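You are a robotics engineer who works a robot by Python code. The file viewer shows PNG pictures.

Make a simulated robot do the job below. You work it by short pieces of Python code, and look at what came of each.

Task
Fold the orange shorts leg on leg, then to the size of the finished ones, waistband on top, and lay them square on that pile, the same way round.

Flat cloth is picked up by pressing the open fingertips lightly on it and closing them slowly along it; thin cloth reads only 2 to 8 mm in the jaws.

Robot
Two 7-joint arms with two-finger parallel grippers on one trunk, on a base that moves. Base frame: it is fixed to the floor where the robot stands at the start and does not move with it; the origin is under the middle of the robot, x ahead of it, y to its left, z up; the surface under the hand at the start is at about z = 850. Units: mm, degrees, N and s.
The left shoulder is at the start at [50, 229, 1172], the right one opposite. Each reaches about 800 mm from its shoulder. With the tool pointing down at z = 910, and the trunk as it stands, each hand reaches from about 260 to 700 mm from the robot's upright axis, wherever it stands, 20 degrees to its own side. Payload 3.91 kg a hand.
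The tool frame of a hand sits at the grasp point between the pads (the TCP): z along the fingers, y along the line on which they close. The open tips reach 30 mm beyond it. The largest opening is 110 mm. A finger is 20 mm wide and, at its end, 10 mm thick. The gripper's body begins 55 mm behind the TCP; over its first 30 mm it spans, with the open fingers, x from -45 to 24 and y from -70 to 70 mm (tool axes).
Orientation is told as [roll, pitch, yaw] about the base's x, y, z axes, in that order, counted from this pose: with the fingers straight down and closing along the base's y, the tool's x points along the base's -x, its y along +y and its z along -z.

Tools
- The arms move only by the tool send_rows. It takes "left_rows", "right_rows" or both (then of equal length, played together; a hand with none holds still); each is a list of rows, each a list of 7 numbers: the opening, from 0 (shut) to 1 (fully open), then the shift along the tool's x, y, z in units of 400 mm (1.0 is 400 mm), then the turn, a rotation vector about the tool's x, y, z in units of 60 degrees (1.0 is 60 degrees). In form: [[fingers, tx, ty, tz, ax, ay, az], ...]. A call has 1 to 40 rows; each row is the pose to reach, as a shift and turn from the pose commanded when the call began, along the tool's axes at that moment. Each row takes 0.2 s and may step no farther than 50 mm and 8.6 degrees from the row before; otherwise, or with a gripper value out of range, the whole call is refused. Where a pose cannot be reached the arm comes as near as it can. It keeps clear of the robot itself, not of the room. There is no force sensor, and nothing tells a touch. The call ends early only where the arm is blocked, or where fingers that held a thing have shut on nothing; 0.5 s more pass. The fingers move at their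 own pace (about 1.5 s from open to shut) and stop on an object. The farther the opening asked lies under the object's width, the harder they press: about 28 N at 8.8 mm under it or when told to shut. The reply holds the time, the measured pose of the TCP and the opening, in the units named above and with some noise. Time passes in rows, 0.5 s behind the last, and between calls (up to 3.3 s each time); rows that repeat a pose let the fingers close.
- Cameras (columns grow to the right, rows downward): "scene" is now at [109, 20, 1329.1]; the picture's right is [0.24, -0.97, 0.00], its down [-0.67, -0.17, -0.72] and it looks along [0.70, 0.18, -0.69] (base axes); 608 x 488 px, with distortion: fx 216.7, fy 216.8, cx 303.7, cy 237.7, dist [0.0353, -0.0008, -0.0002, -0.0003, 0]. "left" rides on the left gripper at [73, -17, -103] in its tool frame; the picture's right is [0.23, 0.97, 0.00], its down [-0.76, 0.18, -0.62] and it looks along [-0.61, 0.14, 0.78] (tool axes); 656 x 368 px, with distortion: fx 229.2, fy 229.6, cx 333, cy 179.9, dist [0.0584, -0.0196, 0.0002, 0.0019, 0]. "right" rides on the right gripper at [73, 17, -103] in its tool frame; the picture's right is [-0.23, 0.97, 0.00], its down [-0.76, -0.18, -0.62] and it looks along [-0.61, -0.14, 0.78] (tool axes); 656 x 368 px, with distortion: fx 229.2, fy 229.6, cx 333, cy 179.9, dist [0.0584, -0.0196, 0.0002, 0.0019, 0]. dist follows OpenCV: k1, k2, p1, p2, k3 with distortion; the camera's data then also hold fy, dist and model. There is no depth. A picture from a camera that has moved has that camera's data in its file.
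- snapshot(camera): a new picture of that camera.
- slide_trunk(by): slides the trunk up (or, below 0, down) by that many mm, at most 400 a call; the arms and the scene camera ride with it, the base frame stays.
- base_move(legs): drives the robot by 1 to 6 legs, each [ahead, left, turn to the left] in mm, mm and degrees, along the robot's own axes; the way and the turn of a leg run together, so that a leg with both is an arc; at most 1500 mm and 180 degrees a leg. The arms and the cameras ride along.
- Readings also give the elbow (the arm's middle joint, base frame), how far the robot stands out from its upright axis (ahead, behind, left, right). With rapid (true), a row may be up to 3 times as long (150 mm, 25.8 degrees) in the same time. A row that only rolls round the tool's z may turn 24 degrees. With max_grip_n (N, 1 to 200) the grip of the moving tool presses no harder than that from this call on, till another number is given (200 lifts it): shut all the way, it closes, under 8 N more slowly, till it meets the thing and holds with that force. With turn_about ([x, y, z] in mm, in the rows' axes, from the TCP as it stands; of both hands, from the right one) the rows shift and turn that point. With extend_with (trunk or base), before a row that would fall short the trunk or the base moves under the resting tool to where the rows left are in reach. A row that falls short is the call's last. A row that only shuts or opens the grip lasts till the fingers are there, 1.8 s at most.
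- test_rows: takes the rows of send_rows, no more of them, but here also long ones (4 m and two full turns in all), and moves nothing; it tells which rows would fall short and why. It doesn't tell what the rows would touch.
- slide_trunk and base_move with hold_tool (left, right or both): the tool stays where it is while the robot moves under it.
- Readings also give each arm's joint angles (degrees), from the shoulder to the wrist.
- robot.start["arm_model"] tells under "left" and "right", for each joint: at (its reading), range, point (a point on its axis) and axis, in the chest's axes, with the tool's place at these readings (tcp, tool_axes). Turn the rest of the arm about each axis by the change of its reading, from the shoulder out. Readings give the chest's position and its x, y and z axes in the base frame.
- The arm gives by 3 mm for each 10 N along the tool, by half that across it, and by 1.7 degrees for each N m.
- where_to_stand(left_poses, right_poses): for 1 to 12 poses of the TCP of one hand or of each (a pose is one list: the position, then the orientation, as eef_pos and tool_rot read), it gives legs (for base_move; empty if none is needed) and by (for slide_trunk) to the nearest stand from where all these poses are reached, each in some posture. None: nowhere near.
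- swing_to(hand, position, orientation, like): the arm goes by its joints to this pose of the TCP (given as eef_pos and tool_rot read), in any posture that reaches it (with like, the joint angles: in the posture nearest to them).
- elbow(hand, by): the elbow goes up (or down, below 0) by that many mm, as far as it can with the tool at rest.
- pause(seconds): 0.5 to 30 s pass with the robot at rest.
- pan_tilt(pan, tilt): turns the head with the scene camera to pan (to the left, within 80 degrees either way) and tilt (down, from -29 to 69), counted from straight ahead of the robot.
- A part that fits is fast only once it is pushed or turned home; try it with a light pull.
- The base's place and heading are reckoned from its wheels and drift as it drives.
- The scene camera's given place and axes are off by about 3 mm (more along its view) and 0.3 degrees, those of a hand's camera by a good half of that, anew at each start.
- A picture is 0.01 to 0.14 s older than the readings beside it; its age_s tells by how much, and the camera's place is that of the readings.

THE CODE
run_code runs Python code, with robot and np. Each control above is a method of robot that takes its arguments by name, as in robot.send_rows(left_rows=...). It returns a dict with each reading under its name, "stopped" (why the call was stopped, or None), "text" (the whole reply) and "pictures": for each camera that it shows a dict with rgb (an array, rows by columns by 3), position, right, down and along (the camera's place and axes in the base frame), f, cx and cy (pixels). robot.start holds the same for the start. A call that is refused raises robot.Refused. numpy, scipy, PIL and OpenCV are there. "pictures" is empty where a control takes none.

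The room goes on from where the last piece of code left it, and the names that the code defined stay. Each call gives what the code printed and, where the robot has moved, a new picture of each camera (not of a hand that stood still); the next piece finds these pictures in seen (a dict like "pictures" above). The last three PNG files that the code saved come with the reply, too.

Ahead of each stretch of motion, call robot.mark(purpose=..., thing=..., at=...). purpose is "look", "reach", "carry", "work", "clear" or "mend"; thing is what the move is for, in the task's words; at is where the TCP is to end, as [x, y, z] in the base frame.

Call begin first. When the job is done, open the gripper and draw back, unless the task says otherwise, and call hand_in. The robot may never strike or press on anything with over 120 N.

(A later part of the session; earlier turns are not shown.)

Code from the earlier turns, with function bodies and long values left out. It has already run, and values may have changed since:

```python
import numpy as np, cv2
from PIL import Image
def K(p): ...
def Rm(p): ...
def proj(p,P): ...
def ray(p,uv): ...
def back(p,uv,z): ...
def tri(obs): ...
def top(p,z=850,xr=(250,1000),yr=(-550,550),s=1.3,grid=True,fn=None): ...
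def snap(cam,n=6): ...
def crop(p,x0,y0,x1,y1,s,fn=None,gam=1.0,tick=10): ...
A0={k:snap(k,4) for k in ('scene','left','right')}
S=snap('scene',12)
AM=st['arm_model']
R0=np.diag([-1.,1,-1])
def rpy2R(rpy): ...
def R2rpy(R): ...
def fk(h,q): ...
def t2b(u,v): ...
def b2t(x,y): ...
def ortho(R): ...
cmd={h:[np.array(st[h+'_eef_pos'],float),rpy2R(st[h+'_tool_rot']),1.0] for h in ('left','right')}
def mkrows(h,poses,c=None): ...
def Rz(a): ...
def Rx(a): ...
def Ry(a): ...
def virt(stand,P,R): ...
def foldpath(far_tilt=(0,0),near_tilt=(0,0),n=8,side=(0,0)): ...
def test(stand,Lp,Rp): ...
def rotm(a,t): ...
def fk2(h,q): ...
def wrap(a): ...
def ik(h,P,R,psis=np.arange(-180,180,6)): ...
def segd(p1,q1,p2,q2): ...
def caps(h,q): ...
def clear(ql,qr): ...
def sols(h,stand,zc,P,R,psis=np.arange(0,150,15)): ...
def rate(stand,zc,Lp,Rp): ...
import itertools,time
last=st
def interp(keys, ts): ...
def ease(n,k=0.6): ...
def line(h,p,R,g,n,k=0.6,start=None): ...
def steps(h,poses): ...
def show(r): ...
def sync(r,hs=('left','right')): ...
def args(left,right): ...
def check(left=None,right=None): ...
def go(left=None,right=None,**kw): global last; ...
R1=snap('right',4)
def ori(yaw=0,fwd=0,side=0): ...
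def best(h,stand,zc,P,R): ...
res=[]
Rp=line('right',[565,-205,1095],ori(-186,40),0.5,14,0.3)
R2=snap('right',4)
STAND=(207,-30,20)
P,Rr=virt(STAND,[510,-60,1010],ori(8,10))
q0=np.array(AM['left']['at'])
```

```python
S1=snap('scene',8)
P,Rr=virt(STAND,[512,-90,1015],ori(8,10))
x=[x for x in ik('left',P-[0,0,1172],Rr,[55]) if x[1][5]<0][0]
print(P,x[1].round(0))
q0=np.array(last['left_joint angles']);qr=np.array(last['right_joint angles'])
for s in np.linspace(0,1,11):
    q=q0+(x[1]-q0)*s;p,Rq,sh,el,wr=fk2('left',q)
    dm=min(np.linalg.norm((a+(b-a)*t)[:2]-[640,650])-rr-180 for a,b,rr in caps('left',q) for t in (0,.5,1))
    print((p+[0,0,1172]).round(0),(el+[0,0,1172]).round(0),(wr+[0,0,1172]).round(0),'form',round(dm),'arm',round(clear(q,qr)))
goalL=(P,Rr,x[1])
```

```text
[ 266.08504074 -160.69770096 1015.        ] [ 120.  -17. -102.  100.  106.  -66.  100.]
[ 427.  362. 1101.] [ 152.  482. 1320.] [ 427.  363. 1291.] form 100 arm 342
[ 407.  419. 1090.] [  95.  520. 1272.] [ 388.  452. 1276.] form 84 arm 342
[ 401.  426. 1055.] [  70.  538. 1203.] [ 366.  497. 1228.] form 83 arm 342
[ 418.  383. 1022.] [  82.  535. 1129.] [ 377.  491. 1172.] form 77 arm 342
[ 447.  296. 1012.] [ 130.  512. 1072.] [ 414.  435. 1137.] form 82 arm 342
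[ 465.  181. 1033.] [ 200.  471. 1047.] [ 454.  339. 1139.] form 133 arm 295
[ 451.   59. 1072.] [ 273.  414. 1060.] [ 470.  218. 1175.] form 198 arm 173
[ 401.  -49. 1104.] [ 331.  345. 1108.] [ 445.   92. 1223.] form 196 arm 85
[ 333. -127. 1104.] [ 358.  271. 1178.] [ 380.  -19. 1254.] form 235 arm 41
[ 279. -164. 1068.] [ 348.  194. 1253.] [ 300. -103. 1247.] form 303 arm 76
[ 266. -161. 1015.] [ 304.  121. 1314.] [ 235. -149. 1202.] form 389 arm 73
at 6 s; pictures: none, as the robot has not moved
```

```python
P,Rr=virt(STAND,[515,-45,1020],ori(8,10))
x=[x for x in ik('left',P-[0,0,1172],Rr,[60]) if x[1][5]<0][0]
print(P,x[1].round(0),min(clear(q0+(x[1]-q0)*s,qr) for s in np.linspace(0,1,21)),min(fk2('left',q0+(x[1]-q0)*s)[0][2]+1172 for s in np.linspace(0,1,21)))
robot.mark(purpose='reach',thing='hem corner of the orange shorts',at=[float(v) for v in P])
try:
    r=robot.swing_to(hand='left',position=P.tolist(),orientation=R2rpy(Rr).tolist(),like=x[1].tolist());last=r
    cmd['left']=[P,Rr,1.0];show(r);print(r['text'][:300])
except robot.Refused as e: print('refused',e)
```

```text
[ 284.29502505 -119.43759346 1020.        ] [ 117.   -8. -101.  107.  102.  -69.  100.] 72.54527473812593 1009.0018981870422
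refused it found no way there; nothing moved
at 6 s; pictures: scene
```

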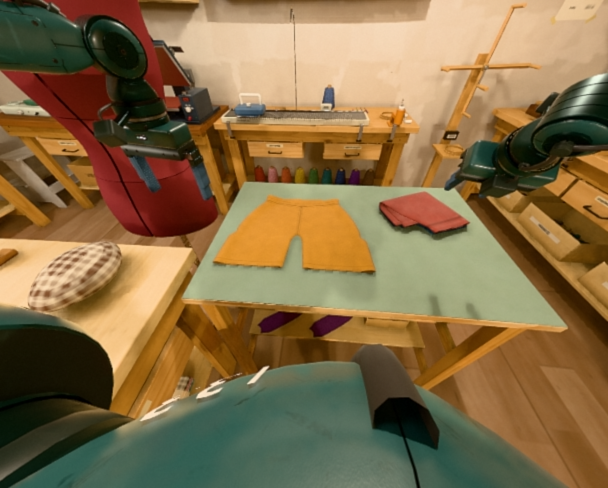

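```python
for uvz in ([515,-45,1020],[510,-120,886],[510,-120,950],[510,0,1020],[510,65,1020],[510,250,900]):
    for fw in (0,10,25):
        P,Rr=virt(STAND,uvz,ori(8,fw))
        r=robot.test_rows(left_rows=mkrows('left',[(P,Rr,1)]))
        print(uvz,fw,P.round(0),r['text'][:260])
        w=robot.where_to_stand(left_poses=[list(P)+list(R2rpy(Rr))]);print('   ',w['legs'],w['by'])
```

```text
[515, -45, 1020] 0 [ 284. -119. 1020.] left hand would fall short: row 1 (row 1: joint 1, 2 at its end (1 is at the shoulder); short by 218.0 mm and 5.0 degrees; another posture of the arm reaches the last pose; with extend_with the robot looks for a place from which the rows are in reach)
    [] 0.0
[515, -45, 1020] 10 [ 284. -119. 1020.] left hand would fall short: row 1 (row 1: joint 1, 2 at its end (1 is at the shoulder); short by 210.0 mm and 7.0 degrees; another posture of the arm reaches the last pose; with extend_with the robot looks for a place from which the rows are in reach)
    [] 0.0
[515, -45, 1020] 25 [ 284. -119. 1020.] left hand would fall short: row 1 (row 1: joint 1, 2 at its end (1 is at the shoulder); short by 199.0 mm and 11.0 degrees; another posture of the arm reaches the last pose; with extend_with the robot looks for a place from which the rows are in reach)
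    [] 0.0
[510, -120, 886] 0 [ 254. -188.  886.] left hand would fall short: row 1 (row 1: joint 1, 2 at its end (1 is at the shoulder); short by 319.0 mm and 7.0 degrees; another posture of the arm reaches the last pose; with extend_with the robot looks for a place from which the rows are in reach)
    [] 0.0
[510, -120, 886] 10 [ 254. -188.  886.] left hand would fall short: row 1 (row 1: joint 1, 2 at its end (1 is at the shoulder); short by 313.0 mm and 8.0 degrees; another posture of the arm reaches the last pose; with extend_with the robot looks for a place from which the rows are in reach)
    [] 0.0
[510, -120, 886] 25 [ 254. -188.  886.] left hand would fall short: row 1 (row 1: joint 1, 2 at its end (1 is at the shoulder); short by 306.0 mm and 14.0 degrees; another posture of the arm reaches the last pose; with extend_with the robot looks for a place from which the rows are in reach)
    [] 0.0
[510, -120, 950] 0 [ 254. -188.  950.] left hand would fall short: row 1 (row 1: joint 1, 2 at its end (1 is at the shoulder); short by 302.0 mm and 6.0 degrees; another posture of the arm reaches the last pose; with extend_with the robot looks for a place from which the rows are in reach)
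    [] 0.0
[510, -120, 950] 10 [ 254. -188.  950.] left hand would fall short: row 1 (row 1: joint 1, 2 at its end (1 is at the shoulder); short by 295.0 mm and 8.0 degrees; another posture of the arm reaches the last pose; with extend_with the robot looks for a place from which the rows are in reach)
    [] 0.0
[510, -120, 950] 25 [ 254. -188.  950.] left hand would fall short: row 1 (row 1: joint 1, 2 at its end (1 is at the shoulder); short by 287.0 mm and 14.0 degrees; another posture of the arm reaches the last pose; with extend_with the robot looks for a place from which the rows are in reach)
    [] 0.0
[510, 0, 1020] 0 [ 295.  -75. 1020.] left hand would fall short: row 1 (row 1: joint 1, 2 at its end (1 is at the shoulder); short by 172.0 mm and 5.0 degrees; another posture of the arm reaches the last pose; with extend_with the robot looks for a place from which the rows are in reach)
    [] 0.0
[510, 0, 1020] 10 [ 295.  -75. 1020.] left hand would fall short: row 1 (row 1: joint 1, 2 at its end (1 is at the shoulder); short by 162.0 mm and 6.0 degrees; another posture of the arm reaches the last pose; with extend_with the robot looks for a place from which the rows are in reach)
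    [] 0.0
[510, 0, 1020] 25 [ 295.  -75. 1020.] left hand would fall short: row 1 (row 1: joint 1, 2 at its end (1 is at the shoulder); short by 152.0 mm and 9.0 degrees; another posture of the arm reaches the last pose; with extend_with the robot looks for a place from which the rows are in reach)
    [] 0.0
[510, 65, 1020] 0 [ 317.  -14. 1020.] left hand would fall short: row 1 (row 1: joint 1, 2 at its end (1 is at the shoulder); short by 109.0 mm and 4.0 degrees; another posture of the arm reaches the last pose; with extend_with the robot looks for a place from which the rows are in reach)
    [] 0.0
[510, 65, 1020] 10 [ 317.  -14. 1020.] left hand would fall short: row 1 (row 1: joint 1, 2 at its end (1 is at the shoulder); short by 98.0 mm and 3.0 degrees; another posture of the arm reaches the last pose; with extend_with the robot looks for a place from which the rows are in reach)
    [] 0.0
[510, 65, 1020] 25 [ 317.  -14. 1020.] left hand would fall short: row 1 (row 1: joint 1, 2 at its end (1 is at the shoulder); short by 87.0 mm and 6.0 degrees; another posture of the arm reaches the last pose; with extend_with the robot looks for a place from which the rows are in reach)
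    [] 0.0
[510, 250, 900] 0 [380. 159. 900.] every row is in reach
    [] 0.0
[510, 250, 900] 10 [380. 159. 900.] every row is in reach
    [] 0.0
[510, 250, 900] 25 [380. 159. 900.] every row is in reach
    [] 0.0
at 6 s; pictures: scene
```

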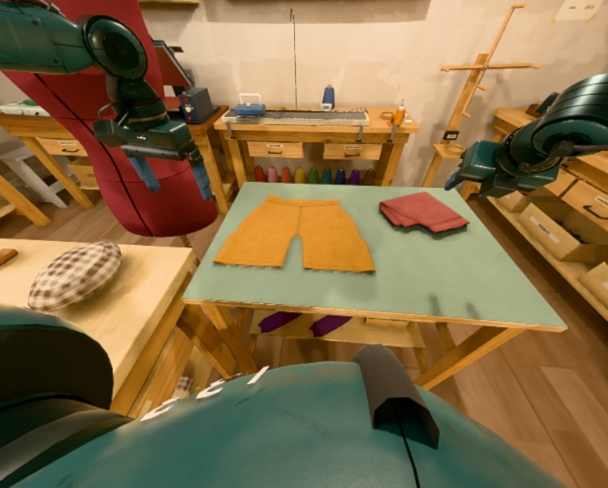

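```python
def devi(q1):
    path=np.array([fk2('left',q0+(q1-q0)*s)[0]+[0,0,1172] for s in np.linspace(0,1,21)])
    a,b=path[0],path[-1];d=b-a;t=np.clip((path-a)@d/(d@d),0,1)
    return np.linalg.norm(path-a-t[:,None]*d,axis=1).max().round(0),path[:,2].min().round(0),round(min(clear(q0+(q1-q0)*s,qr) for s in np.linspace(0,1,21)))
done=False
for uvz in ([515,-10,1020],[520,30,1020],[530,80,1030],[540,140,1040]):
    for ps in (60,45,75):
        P,Rr=virt(STAND,uvz,ori(8,10))
        x=[x for x in ik('left',P-[0,0,1172],Rr,[ps]) if x[1][5]<0][0]
        print(uvz,ps,P.round(0),x[1].round(0),devi(x[1]))
        robot.mark(purpose='reach',thing='hem corner of the orange shorts',at=[float(v) for v in P])
        try:
            r=robot.swing_to(hand='left',position=P.tolist(),orientation=R2rpy(Rr).tolist(),like=x[1].tolist());last=r
            cmd['left']=[P,Rr,1.0];show(r);print(r['text'][:300]);done=True;break
        except robot.Refused as e: print('refused',e)
    if done: break
```

```text
[515, -10, 1020] 60 [ 296.  -87. 1020.] [ 117.   -2. -103.  112.  101.  -68.   98.] (np.float64(83.0), np.float64(1012.0), 91)
t 11.8 stopped None
left [ 296.9  -86.3 1020.6] uv [ 278.6 -134.1] err [0.6 0.2 0.6] rot [-1.3, -9.8, -11.8] w 109.9 q [115.7, -1.3, -101.6, 111.9, 100.1, -70.0, 98.6] elb [330.9, 202.0, 1302.9]
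right [ 564.9 -204.8 1095.5] uv [ 523.4 -295.2] err [-0.1  0.2  0.5] rot [-5.0, 39.7, 172.1] w 54.8 q [118.9, 45.5, -114.4, 105.9, -108.2, 61.8, 72.8] elb [256.1, -436.9, 1276.0]
base [-1.1, -1.0, -0.0] chest [-0.1, 0.0, 1172.1] out [590.0, 300.0, 300.0, 510.0]
t: 11.8
left_eef_pos: [296.9, -86.3, 1020.6]
left_tool_rot: [-1.3, -9.8, -11.8]
left_width: 109.9
left_joint angles: [115.7, -1.3, -101.6, 111.9, 100.1, -70.0, 98.6]
left_elbow: [330.9, 202.0, 1302.9]
right_eef_pos: [564.9, -204.8, 1095.5]
right_tool_rot: [-5.0, 39.7, 172.1]
right_width: 54.8
right_
at 12 s; pictures: scene, left
```

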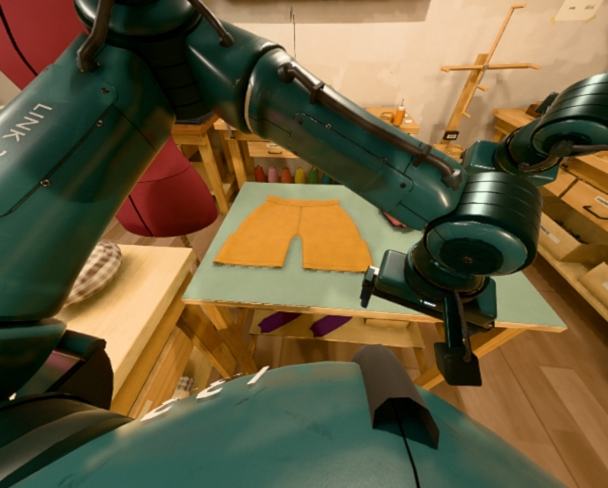

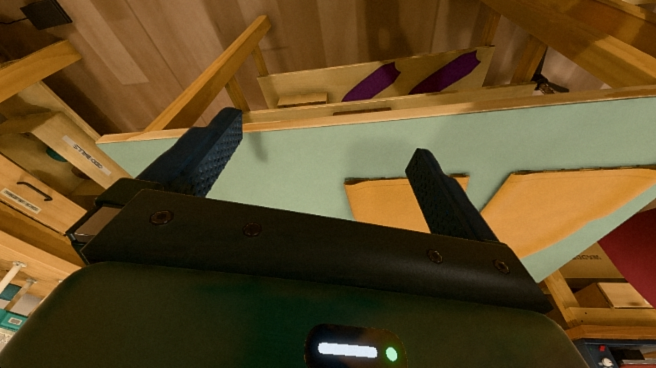

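```python
L1=snap('left',4)
crop(L1,320,70,656,260,5,'a.png',0.8,10)
def foldpath2(n=10):
    F=[];N=[]
    for s in np.linspace(0,1,n+1):
        hh=np.sin(np.pi*s)**0.9 if 0<s<1 else 0
        F.append(([778,-40+220*s,883+20*s+80*hh],ori(-172-16*s,12+8*s)))
        N.append(([510,-115+375*s,883+20*s+140*hh],ori(8-16*s,8,20*s)))
    return F,N
F,N=foldpath2()
F=[(np.add(F[0][0],[0,0,80]),F[0][1])]+F;N=[(np.add(N[0][0],[0,0,80]),N[0][1])]+N
for stand in [(207,-30,20),(207,-45,15),(215,-40,20)]:
    print(stand,test(stand,N,F)['text'])
    print(rate(stand,1172,N,F))
```

```text
(207, -30, 20) every row is in reach
[(-999, None), (76, (135, 45)), (84, (90, 75)), (113, (90, 75)), (120, (90, 75)), (120, (90, 45)), (121, (90, 75)), (124, (90, 75)), (129, (75, 75)), (134, (75, 75)), (142, (90, 75)), (152, (90, 75))]
(207, -45, 15) every row is in reach
[(63, (90, 75)), (86, (75, 45)), (98, (75, 75)), (117, (90, 75)), (113, (90, 75)), (113, (90, 45)), (114, (90, 75)), (118, (75, 60)), (124, (75, 60)), (131, (90, 75)), (139, (75, 75)), (151, (75, 60))]
(215, -40, 20) every row is in reach
[(51, (75, 75)), (79, (90, 45)), (89, (90, 75)), (119, (90, 75)), (123, (90, 75)), (122, (90, 45)), (123, (90, 75)), (125, (90, 75)), (130, (75, 75)), (135, (90, 75)), (142, (90, 75)), (152, (90, 75))]
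at 12 s; pictures: scene, a.png
```

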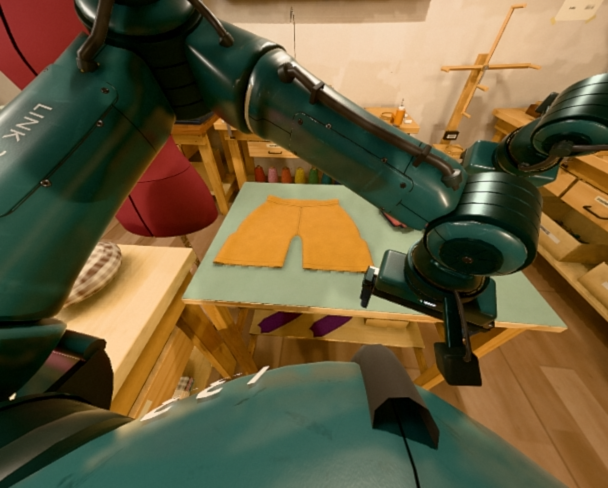

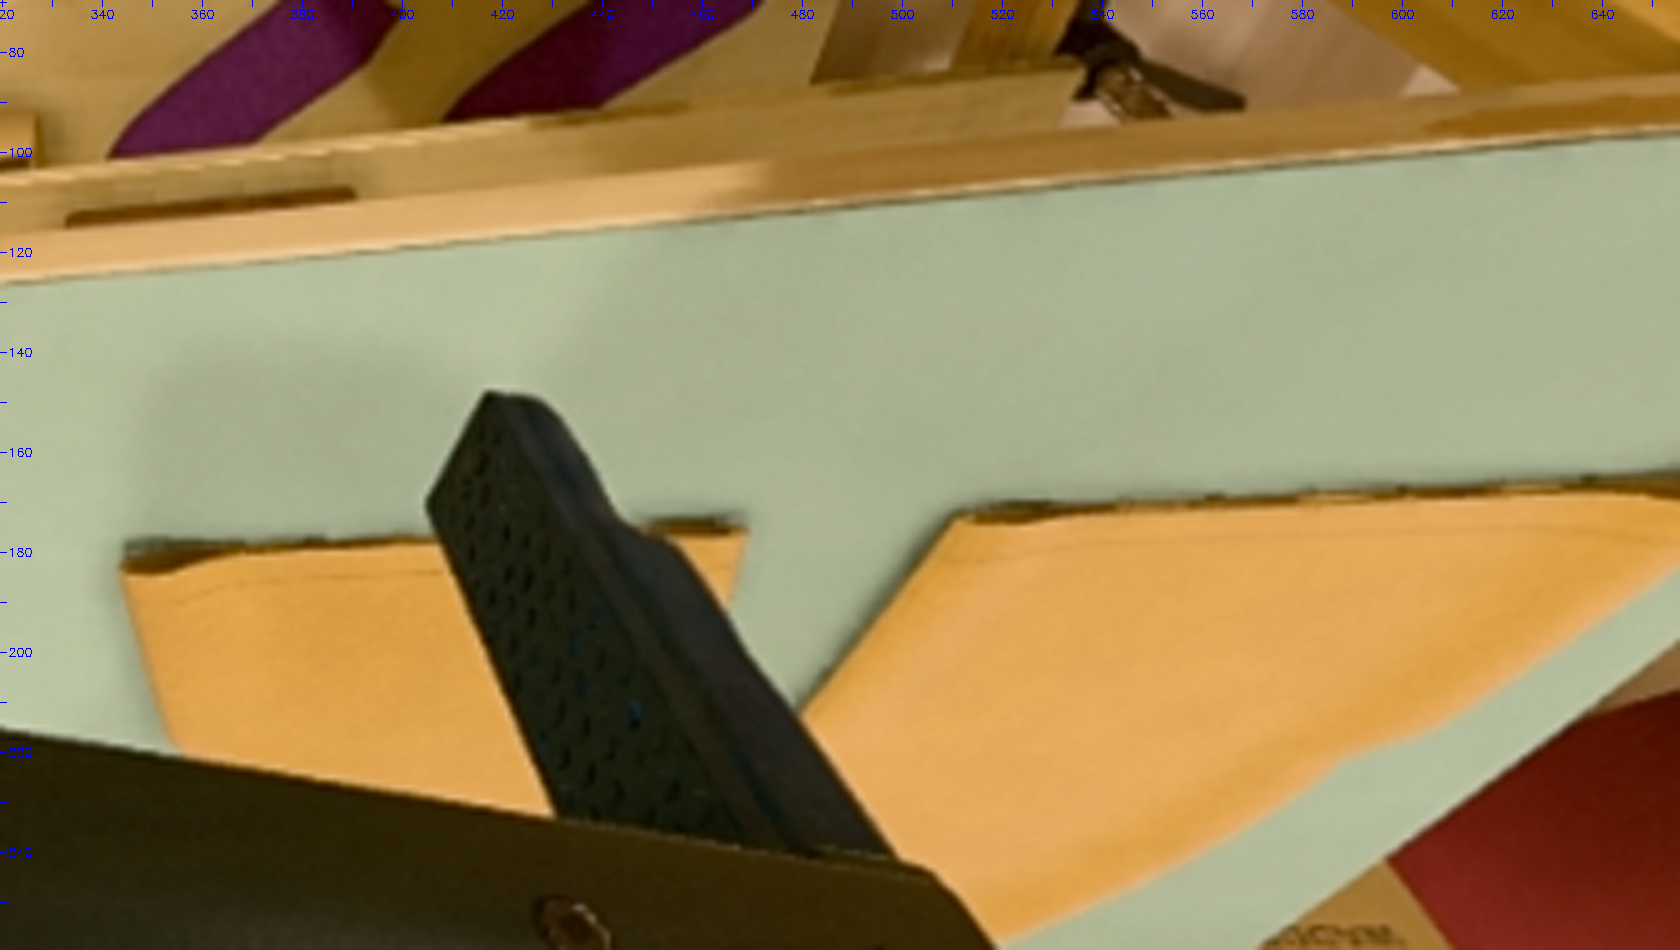

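```python
def leg_to(x,y,hd):
    bx,by,bh=last['robot x, y, heading'];th=np.radians(hd-bh)
    d=(Rz(-bh)@[x-bx,y-by,0])[:2]
    V=np.eye(2) if abs(th)<1e-4 else np.array([[np.sin(th),-(1-np.cos(th))],[1-np.cos(th),np.sin(th)]])/th
    a=np.linalg.solve(V,d);return [float(a[0]),float(a[1]),float(hd-bh)]
STAND=(212,-42,18)
xy=t2b(*STAND[:2]);leg=leg_to(xy[0],xy[1],9.5+STAND[2]);print(xy,leg)
pe=Rz(27.5)@cmd['right'][0]+[xy[0],xy[1],0]
robot.mark(purpose='reach',thing='orange shorts',at=[float(v) for v in pe])
r=robot.base_move(legs=[leg]);last=r;sync(r);show(r);print(r['text'][:200])
```

```text
[216.02454697  -6.43390282] [211.636219230632, -57.43533482439536, 27.5]
t 13.8 stopped None
left [ 520.2   54.1 1020.3] uv [522.  -32.5] err [0. 0. 0.] rot [-1.4, -9.8, 15.4] w 109.9 q [115.7, -1.3, -101.6, 111.9, 100.0, -70.0, 98.6] elb [418.2, 327.1, 1303.0]
right [ 813.    71.7 1094.8] uv [813.7 -63.5] err [0. 0. 0.] rot [-5.0, 39.7, -160.7] w 54.8 q [118.8, 45.5, -114.4, 105.9, -108.2, 61.8, 72.8] elb [644.0, -277.0, 1276.0]
base [215.4, -3.5, 27.2] chest [217.1, -4.5, 1172.2] out [590.0, 300.0, 300.0, 510.0]
t: 13.8
left_eef_pos: [520.2, 54.1, 1020.3]
left_tool_rot: [-1.4, -9.8, 15.4]
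left_width: 109.9
left_joint angles: [115.7, -1.3, -101.6, 111.9, 100.0, -70.0, 98.6]
left_elbow: [418.2, 327.1, 1303.0]
r
at 14 s; pictures: scene, right, left
```

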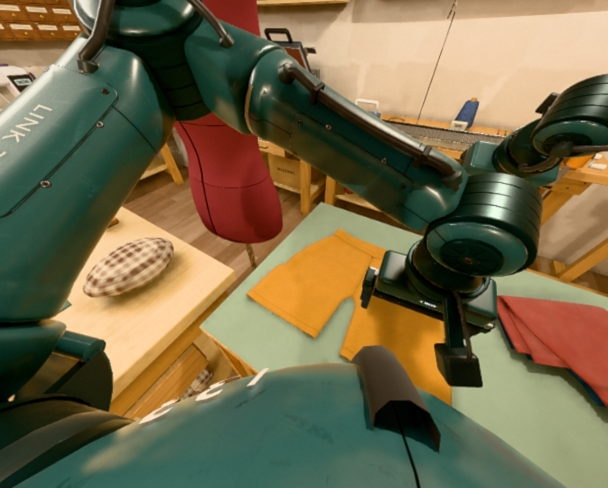

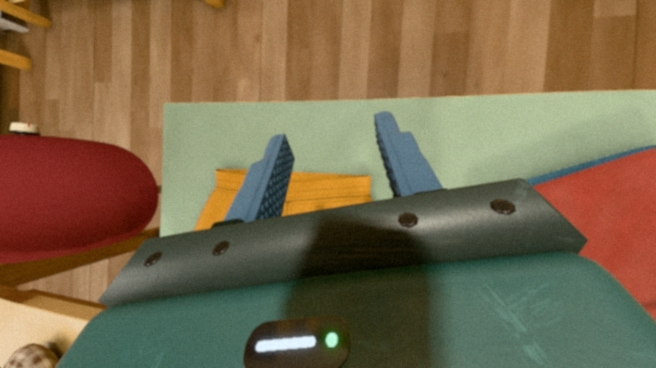

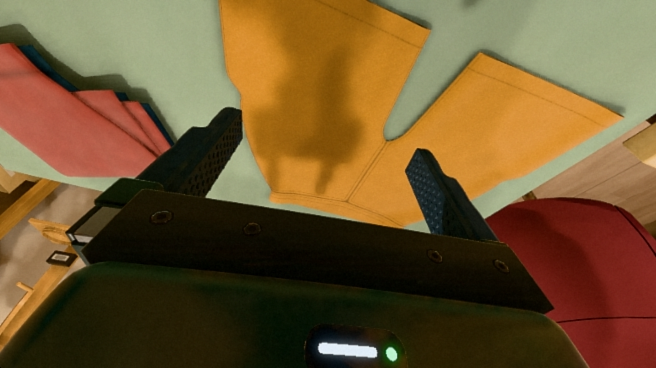

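```python
MT=Rz(9.5)
def TC(p):
    q=dict(p)
    for k in ('position','right','down','along'): q[k]=MT.T@np.asarray(p[k],float)
    return q
def tp(P,R,g): return (MT@np.asarray(P,float),MT@R,g)
def cur(h): return (MT.T@cmd[h][0],MT.T@cmd[h][1],cmd[h][2])
S3,L3,R3=[snap(k,5) for k in ('scene','left','right')]
ims=[top(TC(p),z=858,xr=(350,960),yr=(-480,360),s=1.6,fn=f'{n}.png') for p,n in ((S3,'a'),(L3,'b'),(R3,'c'))]
```

```text
at 14 s; pictures: a.png, b.png, c.png
```

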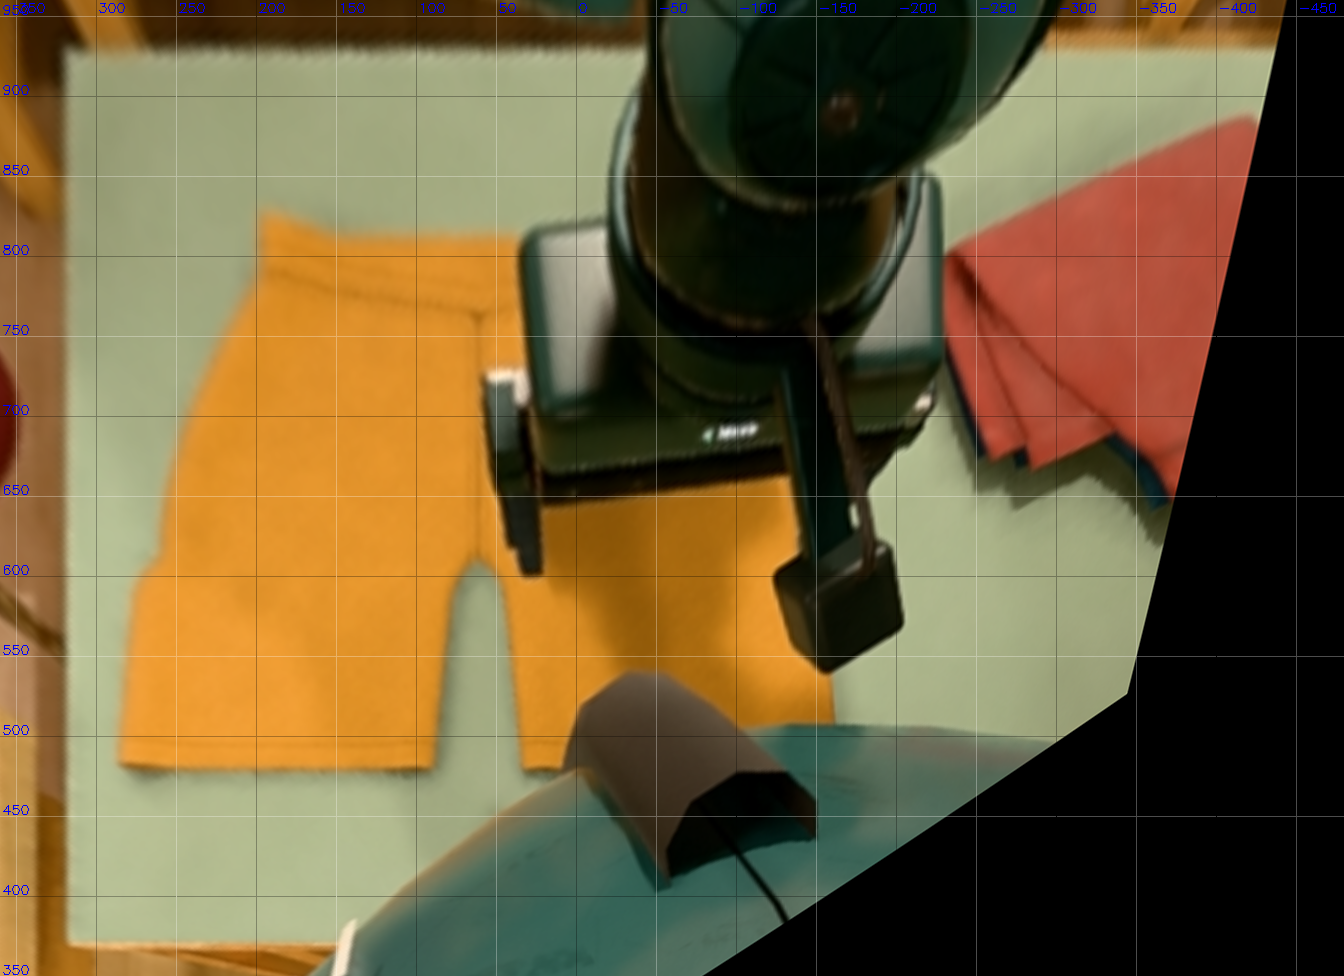

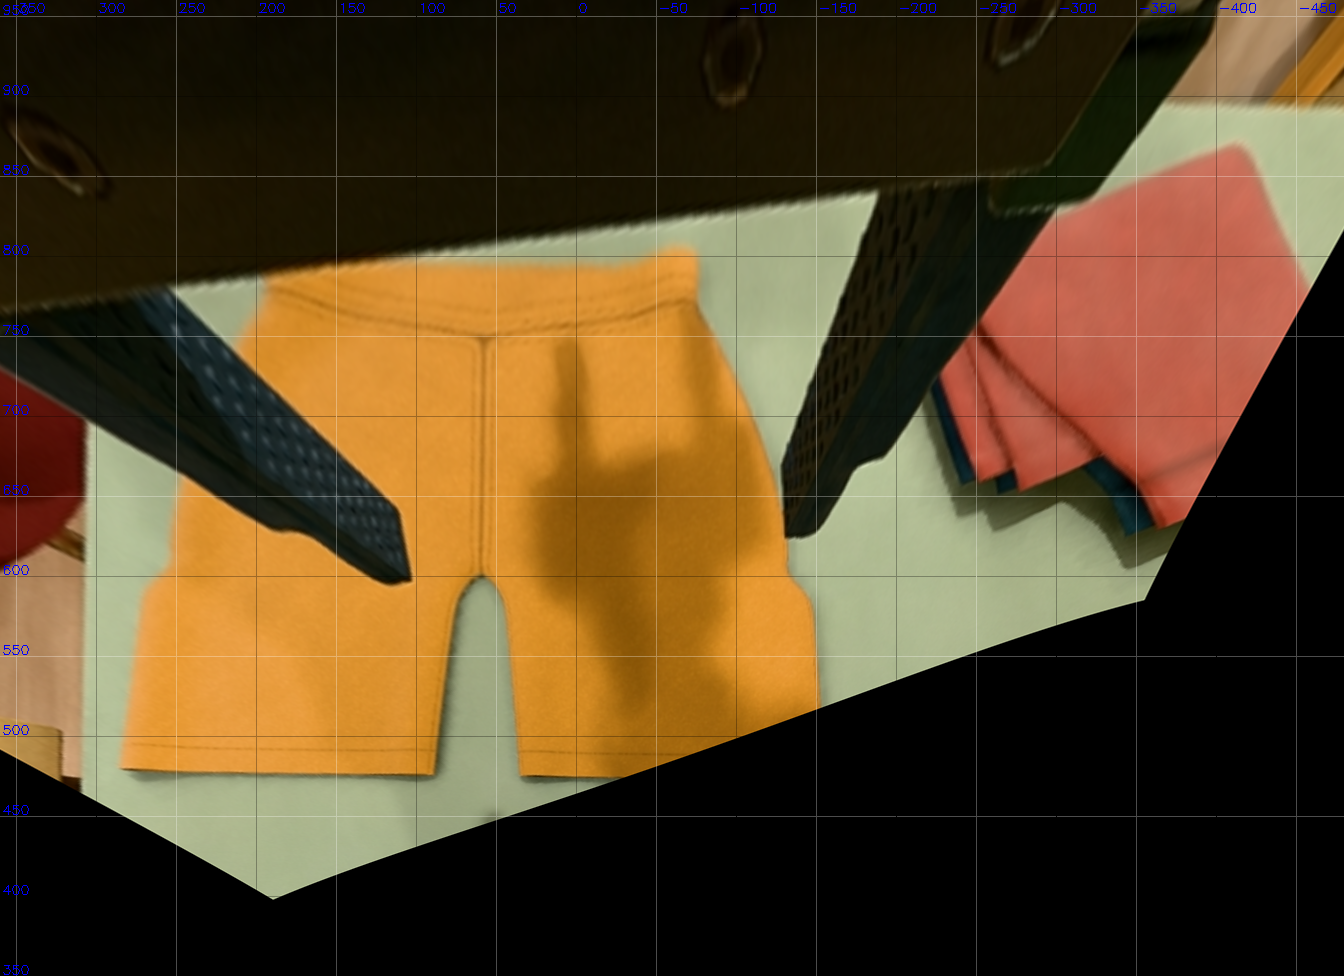

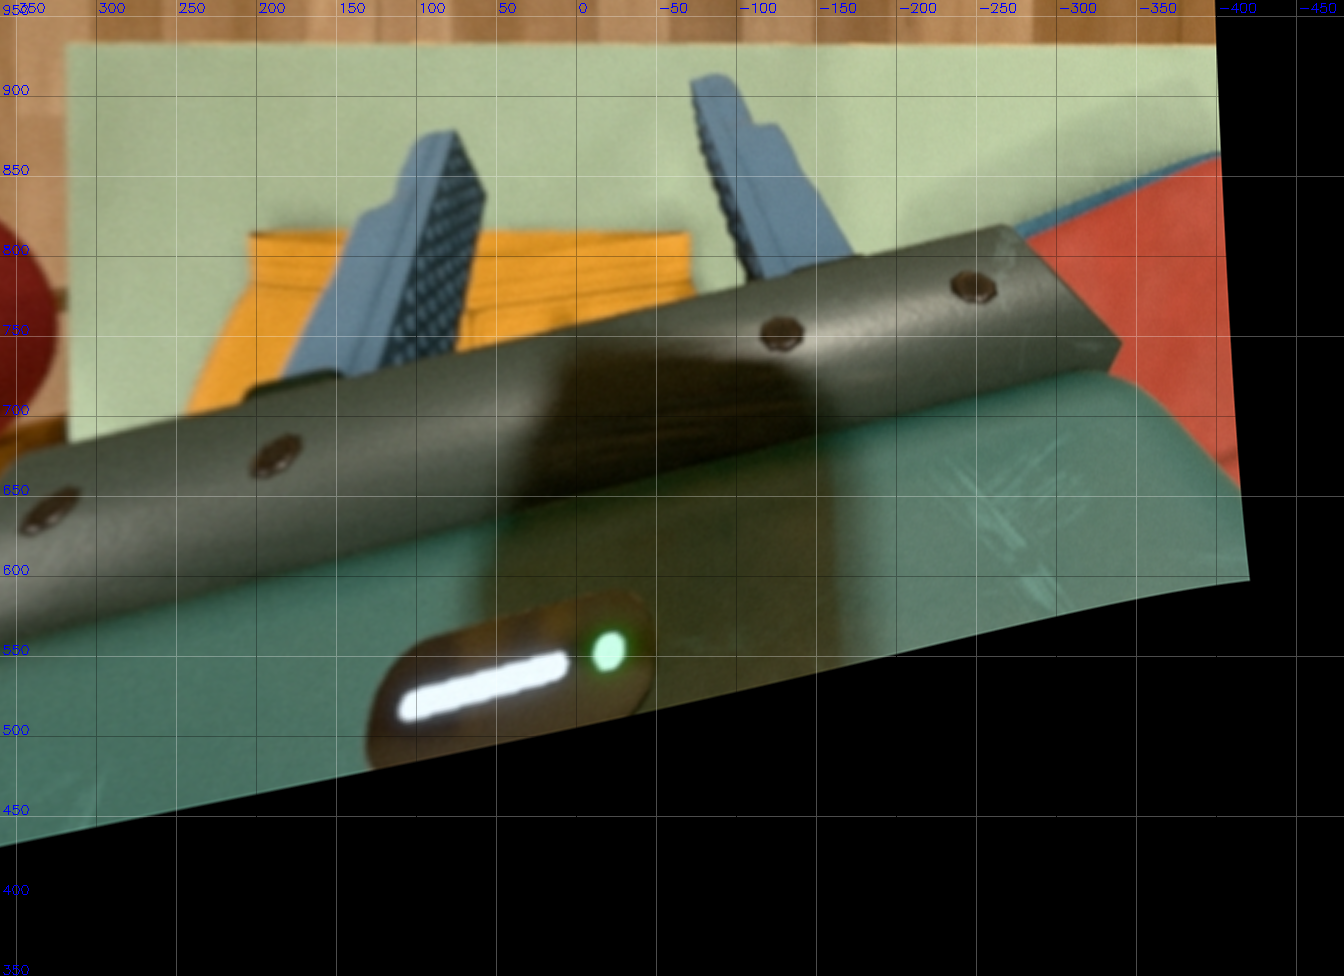

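```python
def tipto(tip,R): return np.asarray(tip,float)-30*R[:,2]
def tl(h,tip,R,g,n,k=0.6,start=None):
    p,Rb,g=tp(tipto(tip,R),R,g);return line(h,p,Rb,g,n,k,start)
RL=ori(6,6,-2);RR=ori(-178,12,-2)
G=50/110
Lp=tl('left',[508,-137,888],RL,G,9);Rp=tl('right',[790,-52,888],RR,G,9)
r=check(Lp,Rp)
print(rate(STAND,1172,[(MT.T@Lp[-1][0],RL)],[(MT.T@Rp[-1][0],RR)]))
```

```text
left 9 max step [22.   0.7]
right 9 max step [26.8  4.4]
every row is in reach
[(-999, None)]
at 14 s; pictures: scene
```

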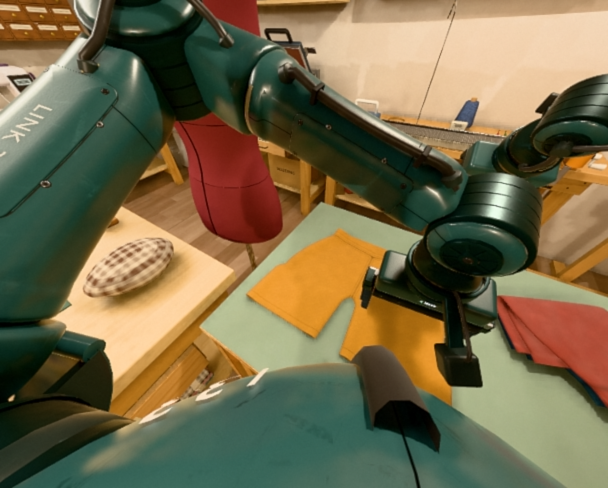

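```python
for Rr in (ori(6,6,-2),ori(6,6,0),ori(6,0,0),ori(6,12,0)):
    for tip in ([508,-137,888],[508,-137,856]):
        print(tip,[(int(x[0]),round(x[2]),round(x[1][1])) for x in sols('left',STAND,1172,tipto(tip,Rr),Rr,np.arange(45,130,15))])
RL=ori(6,5,0)
Lp=tl('left',[508,-137,888],RL,G,9)
Lq=tl('left',[508,-137,852],RL,G,3,start=Lp[-1]);Rq=tl('right',[790,-52,852],RR,G,3,start=Rp[-1])
r=check(Lp+Lq,Rp+Rq)
```

```text
[508, -137, 888] [(90, 2, -21), (105, 3, -20), (120, 2, -21)]
[508, -137, 856] [(90, 2, -21), (105, 3, -20), (120, 4, -19)]
[508, -137, 888] [(75, 1, -22), (90, 3, -20), (105, 4, -19), (120, 4, -19)]
[508, -137, 856] [(75, 0, -23), (90, 3, -20), (105, 5, -18), (120, 5, -18)]
[508, -137, 888] [(75, 1, -22), (90, 3, -20), (105, 4, -19), (120, 3, -20)]
[508, -137, 856] [(75, 0, -23), (90, 3, -20), (105, 4, -19), (120, 4, -19)]
[508, -137, 888] [(75, 1, -22), (90, 3, -20), (105, 4, -19), (120, 4, -19)]
[508, -137, 856] [(90, 3, -20), (105, 5, -18), (120, 5, -18)]
left 12 max step [21.9  0.7]
right 12 max step [26.8  4.4]
every row is in reach
at 14 s; pictures: scene
```

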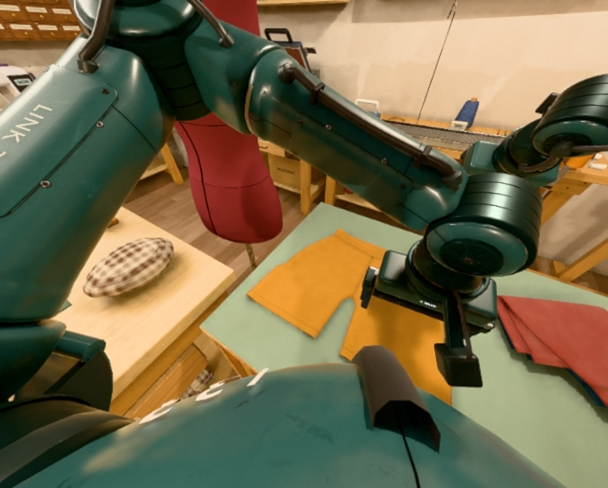

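```python
robot.mark(purpose='reach',thing='right side of the orange shorts',at=[float(v) for v in Lp[-1][0]])
r=go(Lp,Rp)
L4,R4=snap('left',4),snap('right',4)
crop(L4,100,0,560,240,3,'a.png',0.7,10);crop(R4,100,0,560,240,3,'b.png',0.7,10)
a=top(TC(L4),z=862,xr=(430,630),yr=(-230,-30),s=3.5);b=top(TC(R4),z=862,xr=(690,890),yr=(-150,50),s=3.5)
Image.fromarray(np.hstack([a,b])).save('c.png')
```

```text
t 16.1 stopped None
left [521.6 -52.1 917.9] uv [ 505.8 -137.5] err [ 0.5 -0.4  0. ] rot [-0.5, -5.1, 15.4] w 50.2 q [99.0, -22.9, -106.8, 93.0, 92.3, -70.0, 103.2] elb [465.0, 225.1, 1210.0]
right [781.8  77.6 917.5] uv [783.9 -52.5] err [0.  0.5 0.2] rot [-1.9, 12.2, -169.0] w 51.6 q [99.8, 34.7, -116.9, 90.6, -93.6, 63.2, 73.4] elb [673.8, -209.0, 1208.0]
base [215.9, -3.4, 27.2] chest [217.4, -4.6, 1172.2] out [600.0, 300.0, 300.0, 460.0]
at 16 s; pictures: scene, right, left, a.png, b.png, c.png
```

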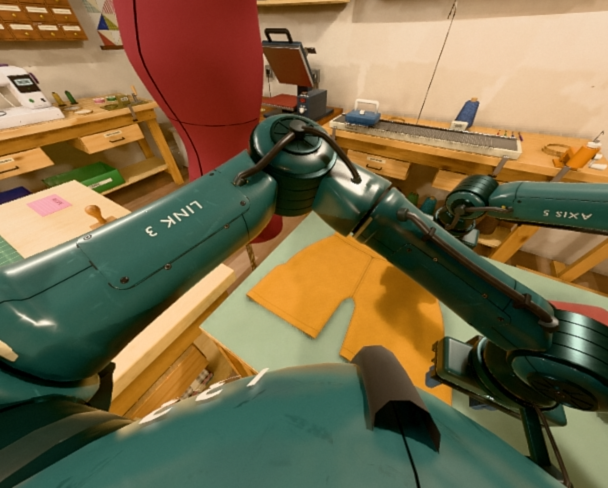

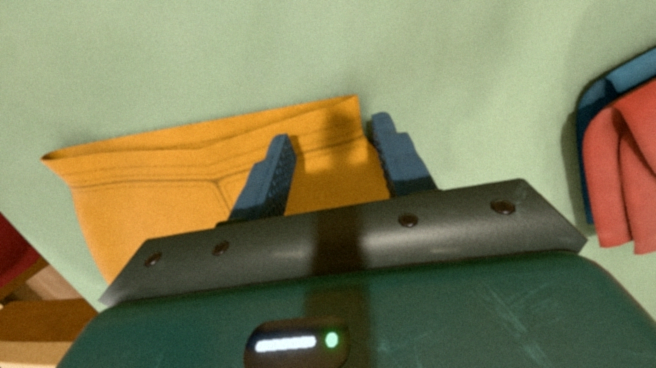

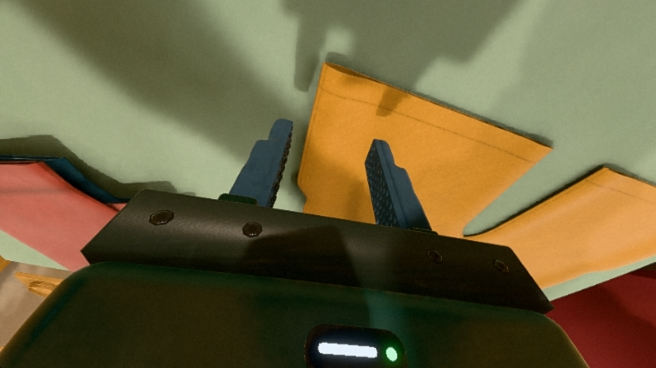

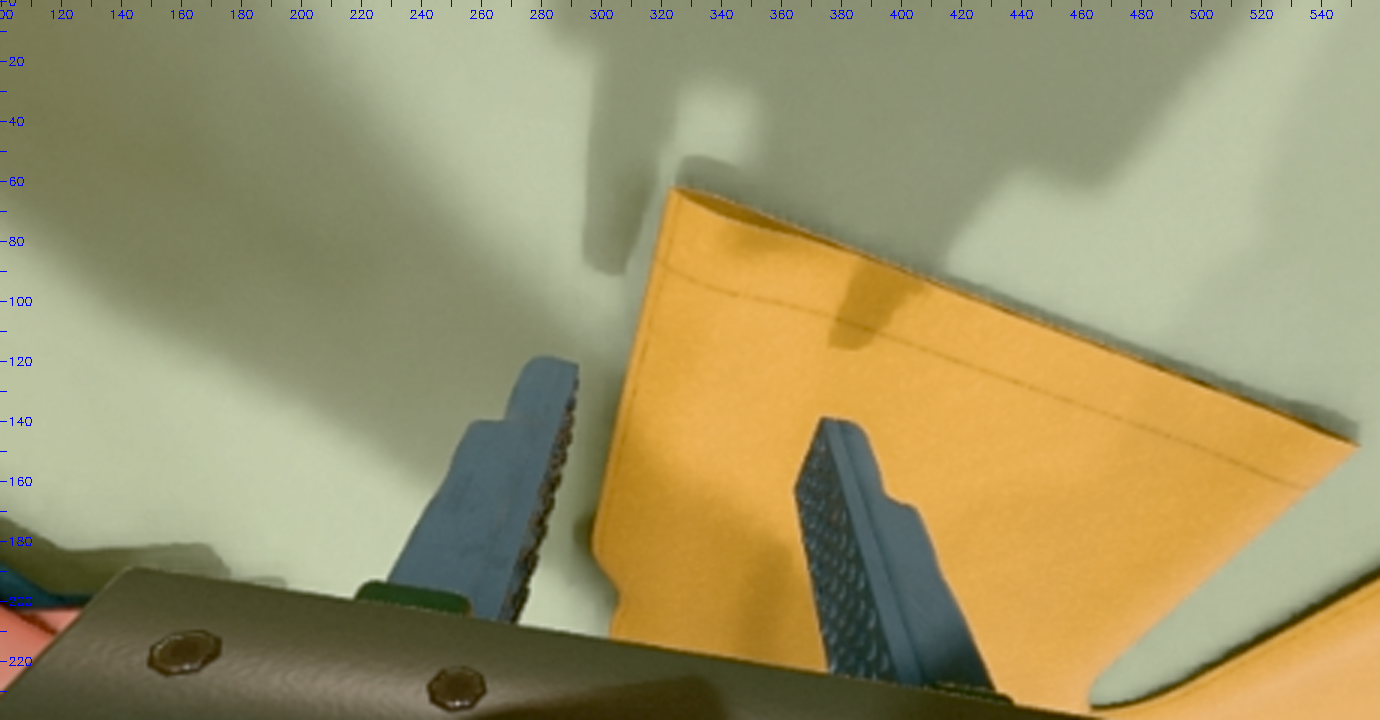

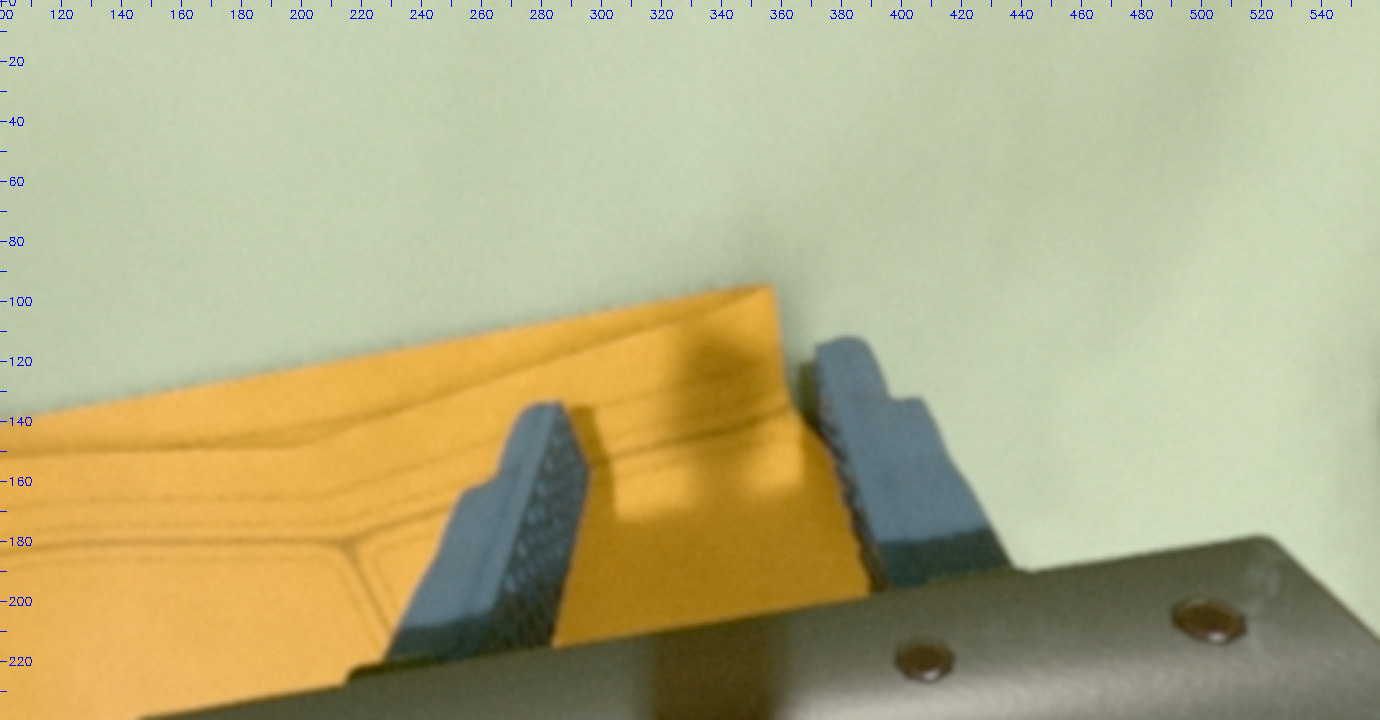

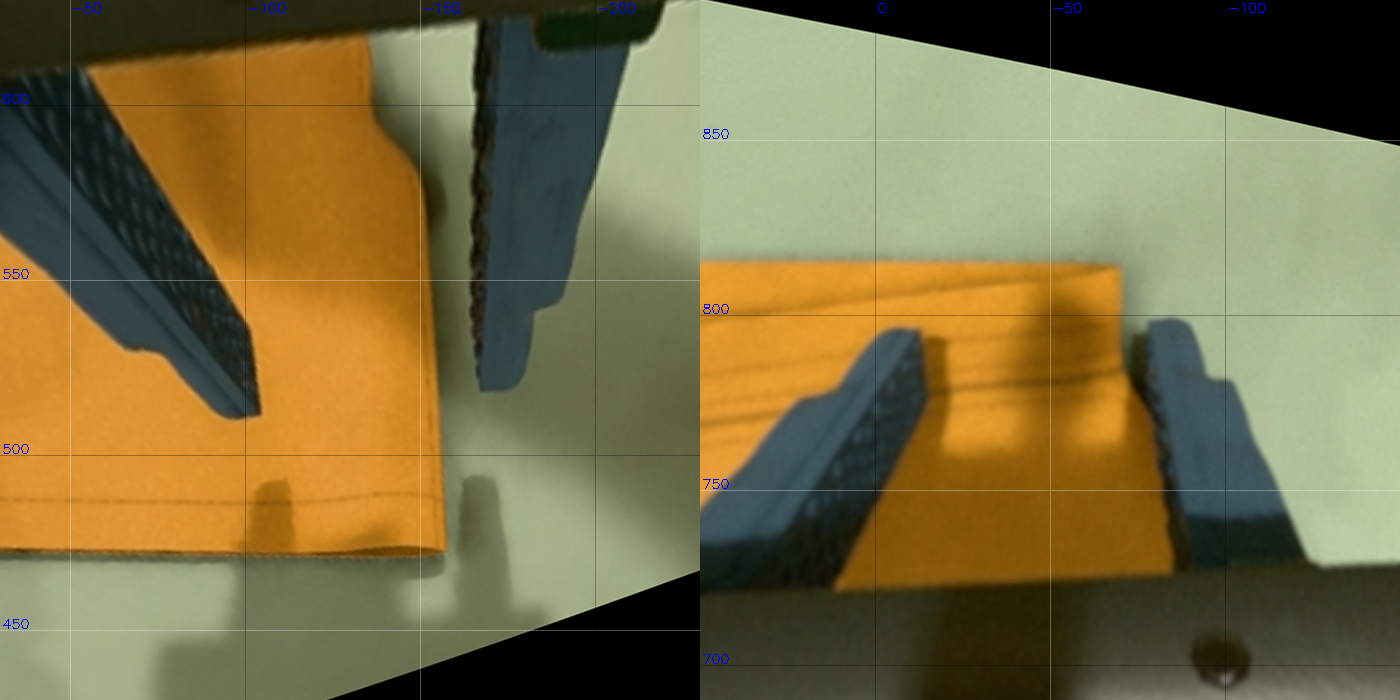

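```python
for n,o in {'hem in':[(L3,(431,28.5)),(L4,(552,147.5))],'Lhem in':[(L3,(479.5,52)),(L4,(609,167))],'waist R':[(R3,(370,177)),(R4,(357,95))],'waist L':[(R3,(216,169.5)),(R4,(42,159))],'seam':[(R2,(142,140.5)),(R4,(216,181))]}.items():
    X,e=tri(o);print(n,(MT.T@X).round(1),np.round(e,1))
for h,p in (('left',L4),('right',R4)):
    P=np.array(last[h+'_eef_pos']);Rr=rpy2R(last[h+'_tool_rot']);w=last[h+'_width']/2
    print(h,[proj(p,P+Rr@[a,b,30]).round(1).tolist() for b in (-w,w) for a in (10,-10)])
```

```text
hem in [476.4  36.9 852.1] [1.1 1.1]
Lhem in [476.1  90.6 856.6] [0.4 0.4]
waist R [812.5 -70.  853.8] [0.2 0.2]
waist L [812.  192.6 870.7] [1.5 1.5]
seam [763.4  64.5 856.9] [0.4 0.4]
left [[297.4, 120.0], [293.5, 147.7], [375.0, 136.7], [365.2, 161.9]]
right [[292.0, 137.7], [301.7, 162.7], [371.8, 120.2], [375.5, 147.9]]
at 16 s; pictures: none, as the robot has not moved
```

```python
Lp=tl('left',[508,-137,853],RL,G,5,0.9);Rp=tl('right',[792,-52,854],RR,G,5,0.9)
robot.mark(purpose='reach',thing='right side of the orange shorts',at=[float(v) for v in Lp[-1][0]])
r=go(Lp,Rp)
def pair(fn='a.png',box=(180,30,480,230),s=3):
    a,b=snap('left',3),snap('right',3)
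    Image.fromarray(np.hstack([crop(a,*box,s,None,0.7),crop(b,*box,s,None,0.7)])).save(fn);return a,b
L5,R5=pair()
for p,h in ((L5,'left'),(R5,'right')):
    sy=-1 if h=='left' else 1
    print(h,(p['position']-(cmd[h][0]+cmd[h][1]@[73,17*sy,-103])).round(1))
```

```text
t 17.4 stopped None
left [521.4 -51.7 883.2] uv [ 505.7 -137. ] err [0.3 0.  0.3] rot [-0.7, -5.1, 15.3] w 50.2 q [87.5, -21.7, -106.7, 91.3, 82.0, -74.8, 103.1] elb [467.1, 232.8, 1154.0]
right [784.2  78.  884.4] uv [786.3 -52.5] err [0.5 0.6 1.1] rot [-1.9, 12.2, -169.0] w 51.6 q [96.8, 33.1, -119.2, 88.3, -95.2, 59.1, 73.9] elb [675.9, -199.8, 1195.0]
base [215.9, -3.4, 27.2] chest [217.1, -4.6, 1172.4] out [610.0, 300.0, 300.0, 460.0]
left [0.4 0.2 0.4]
right [0.3 0.8 1.6]
at 17 s; pictures: scene, right, left, a.png
```

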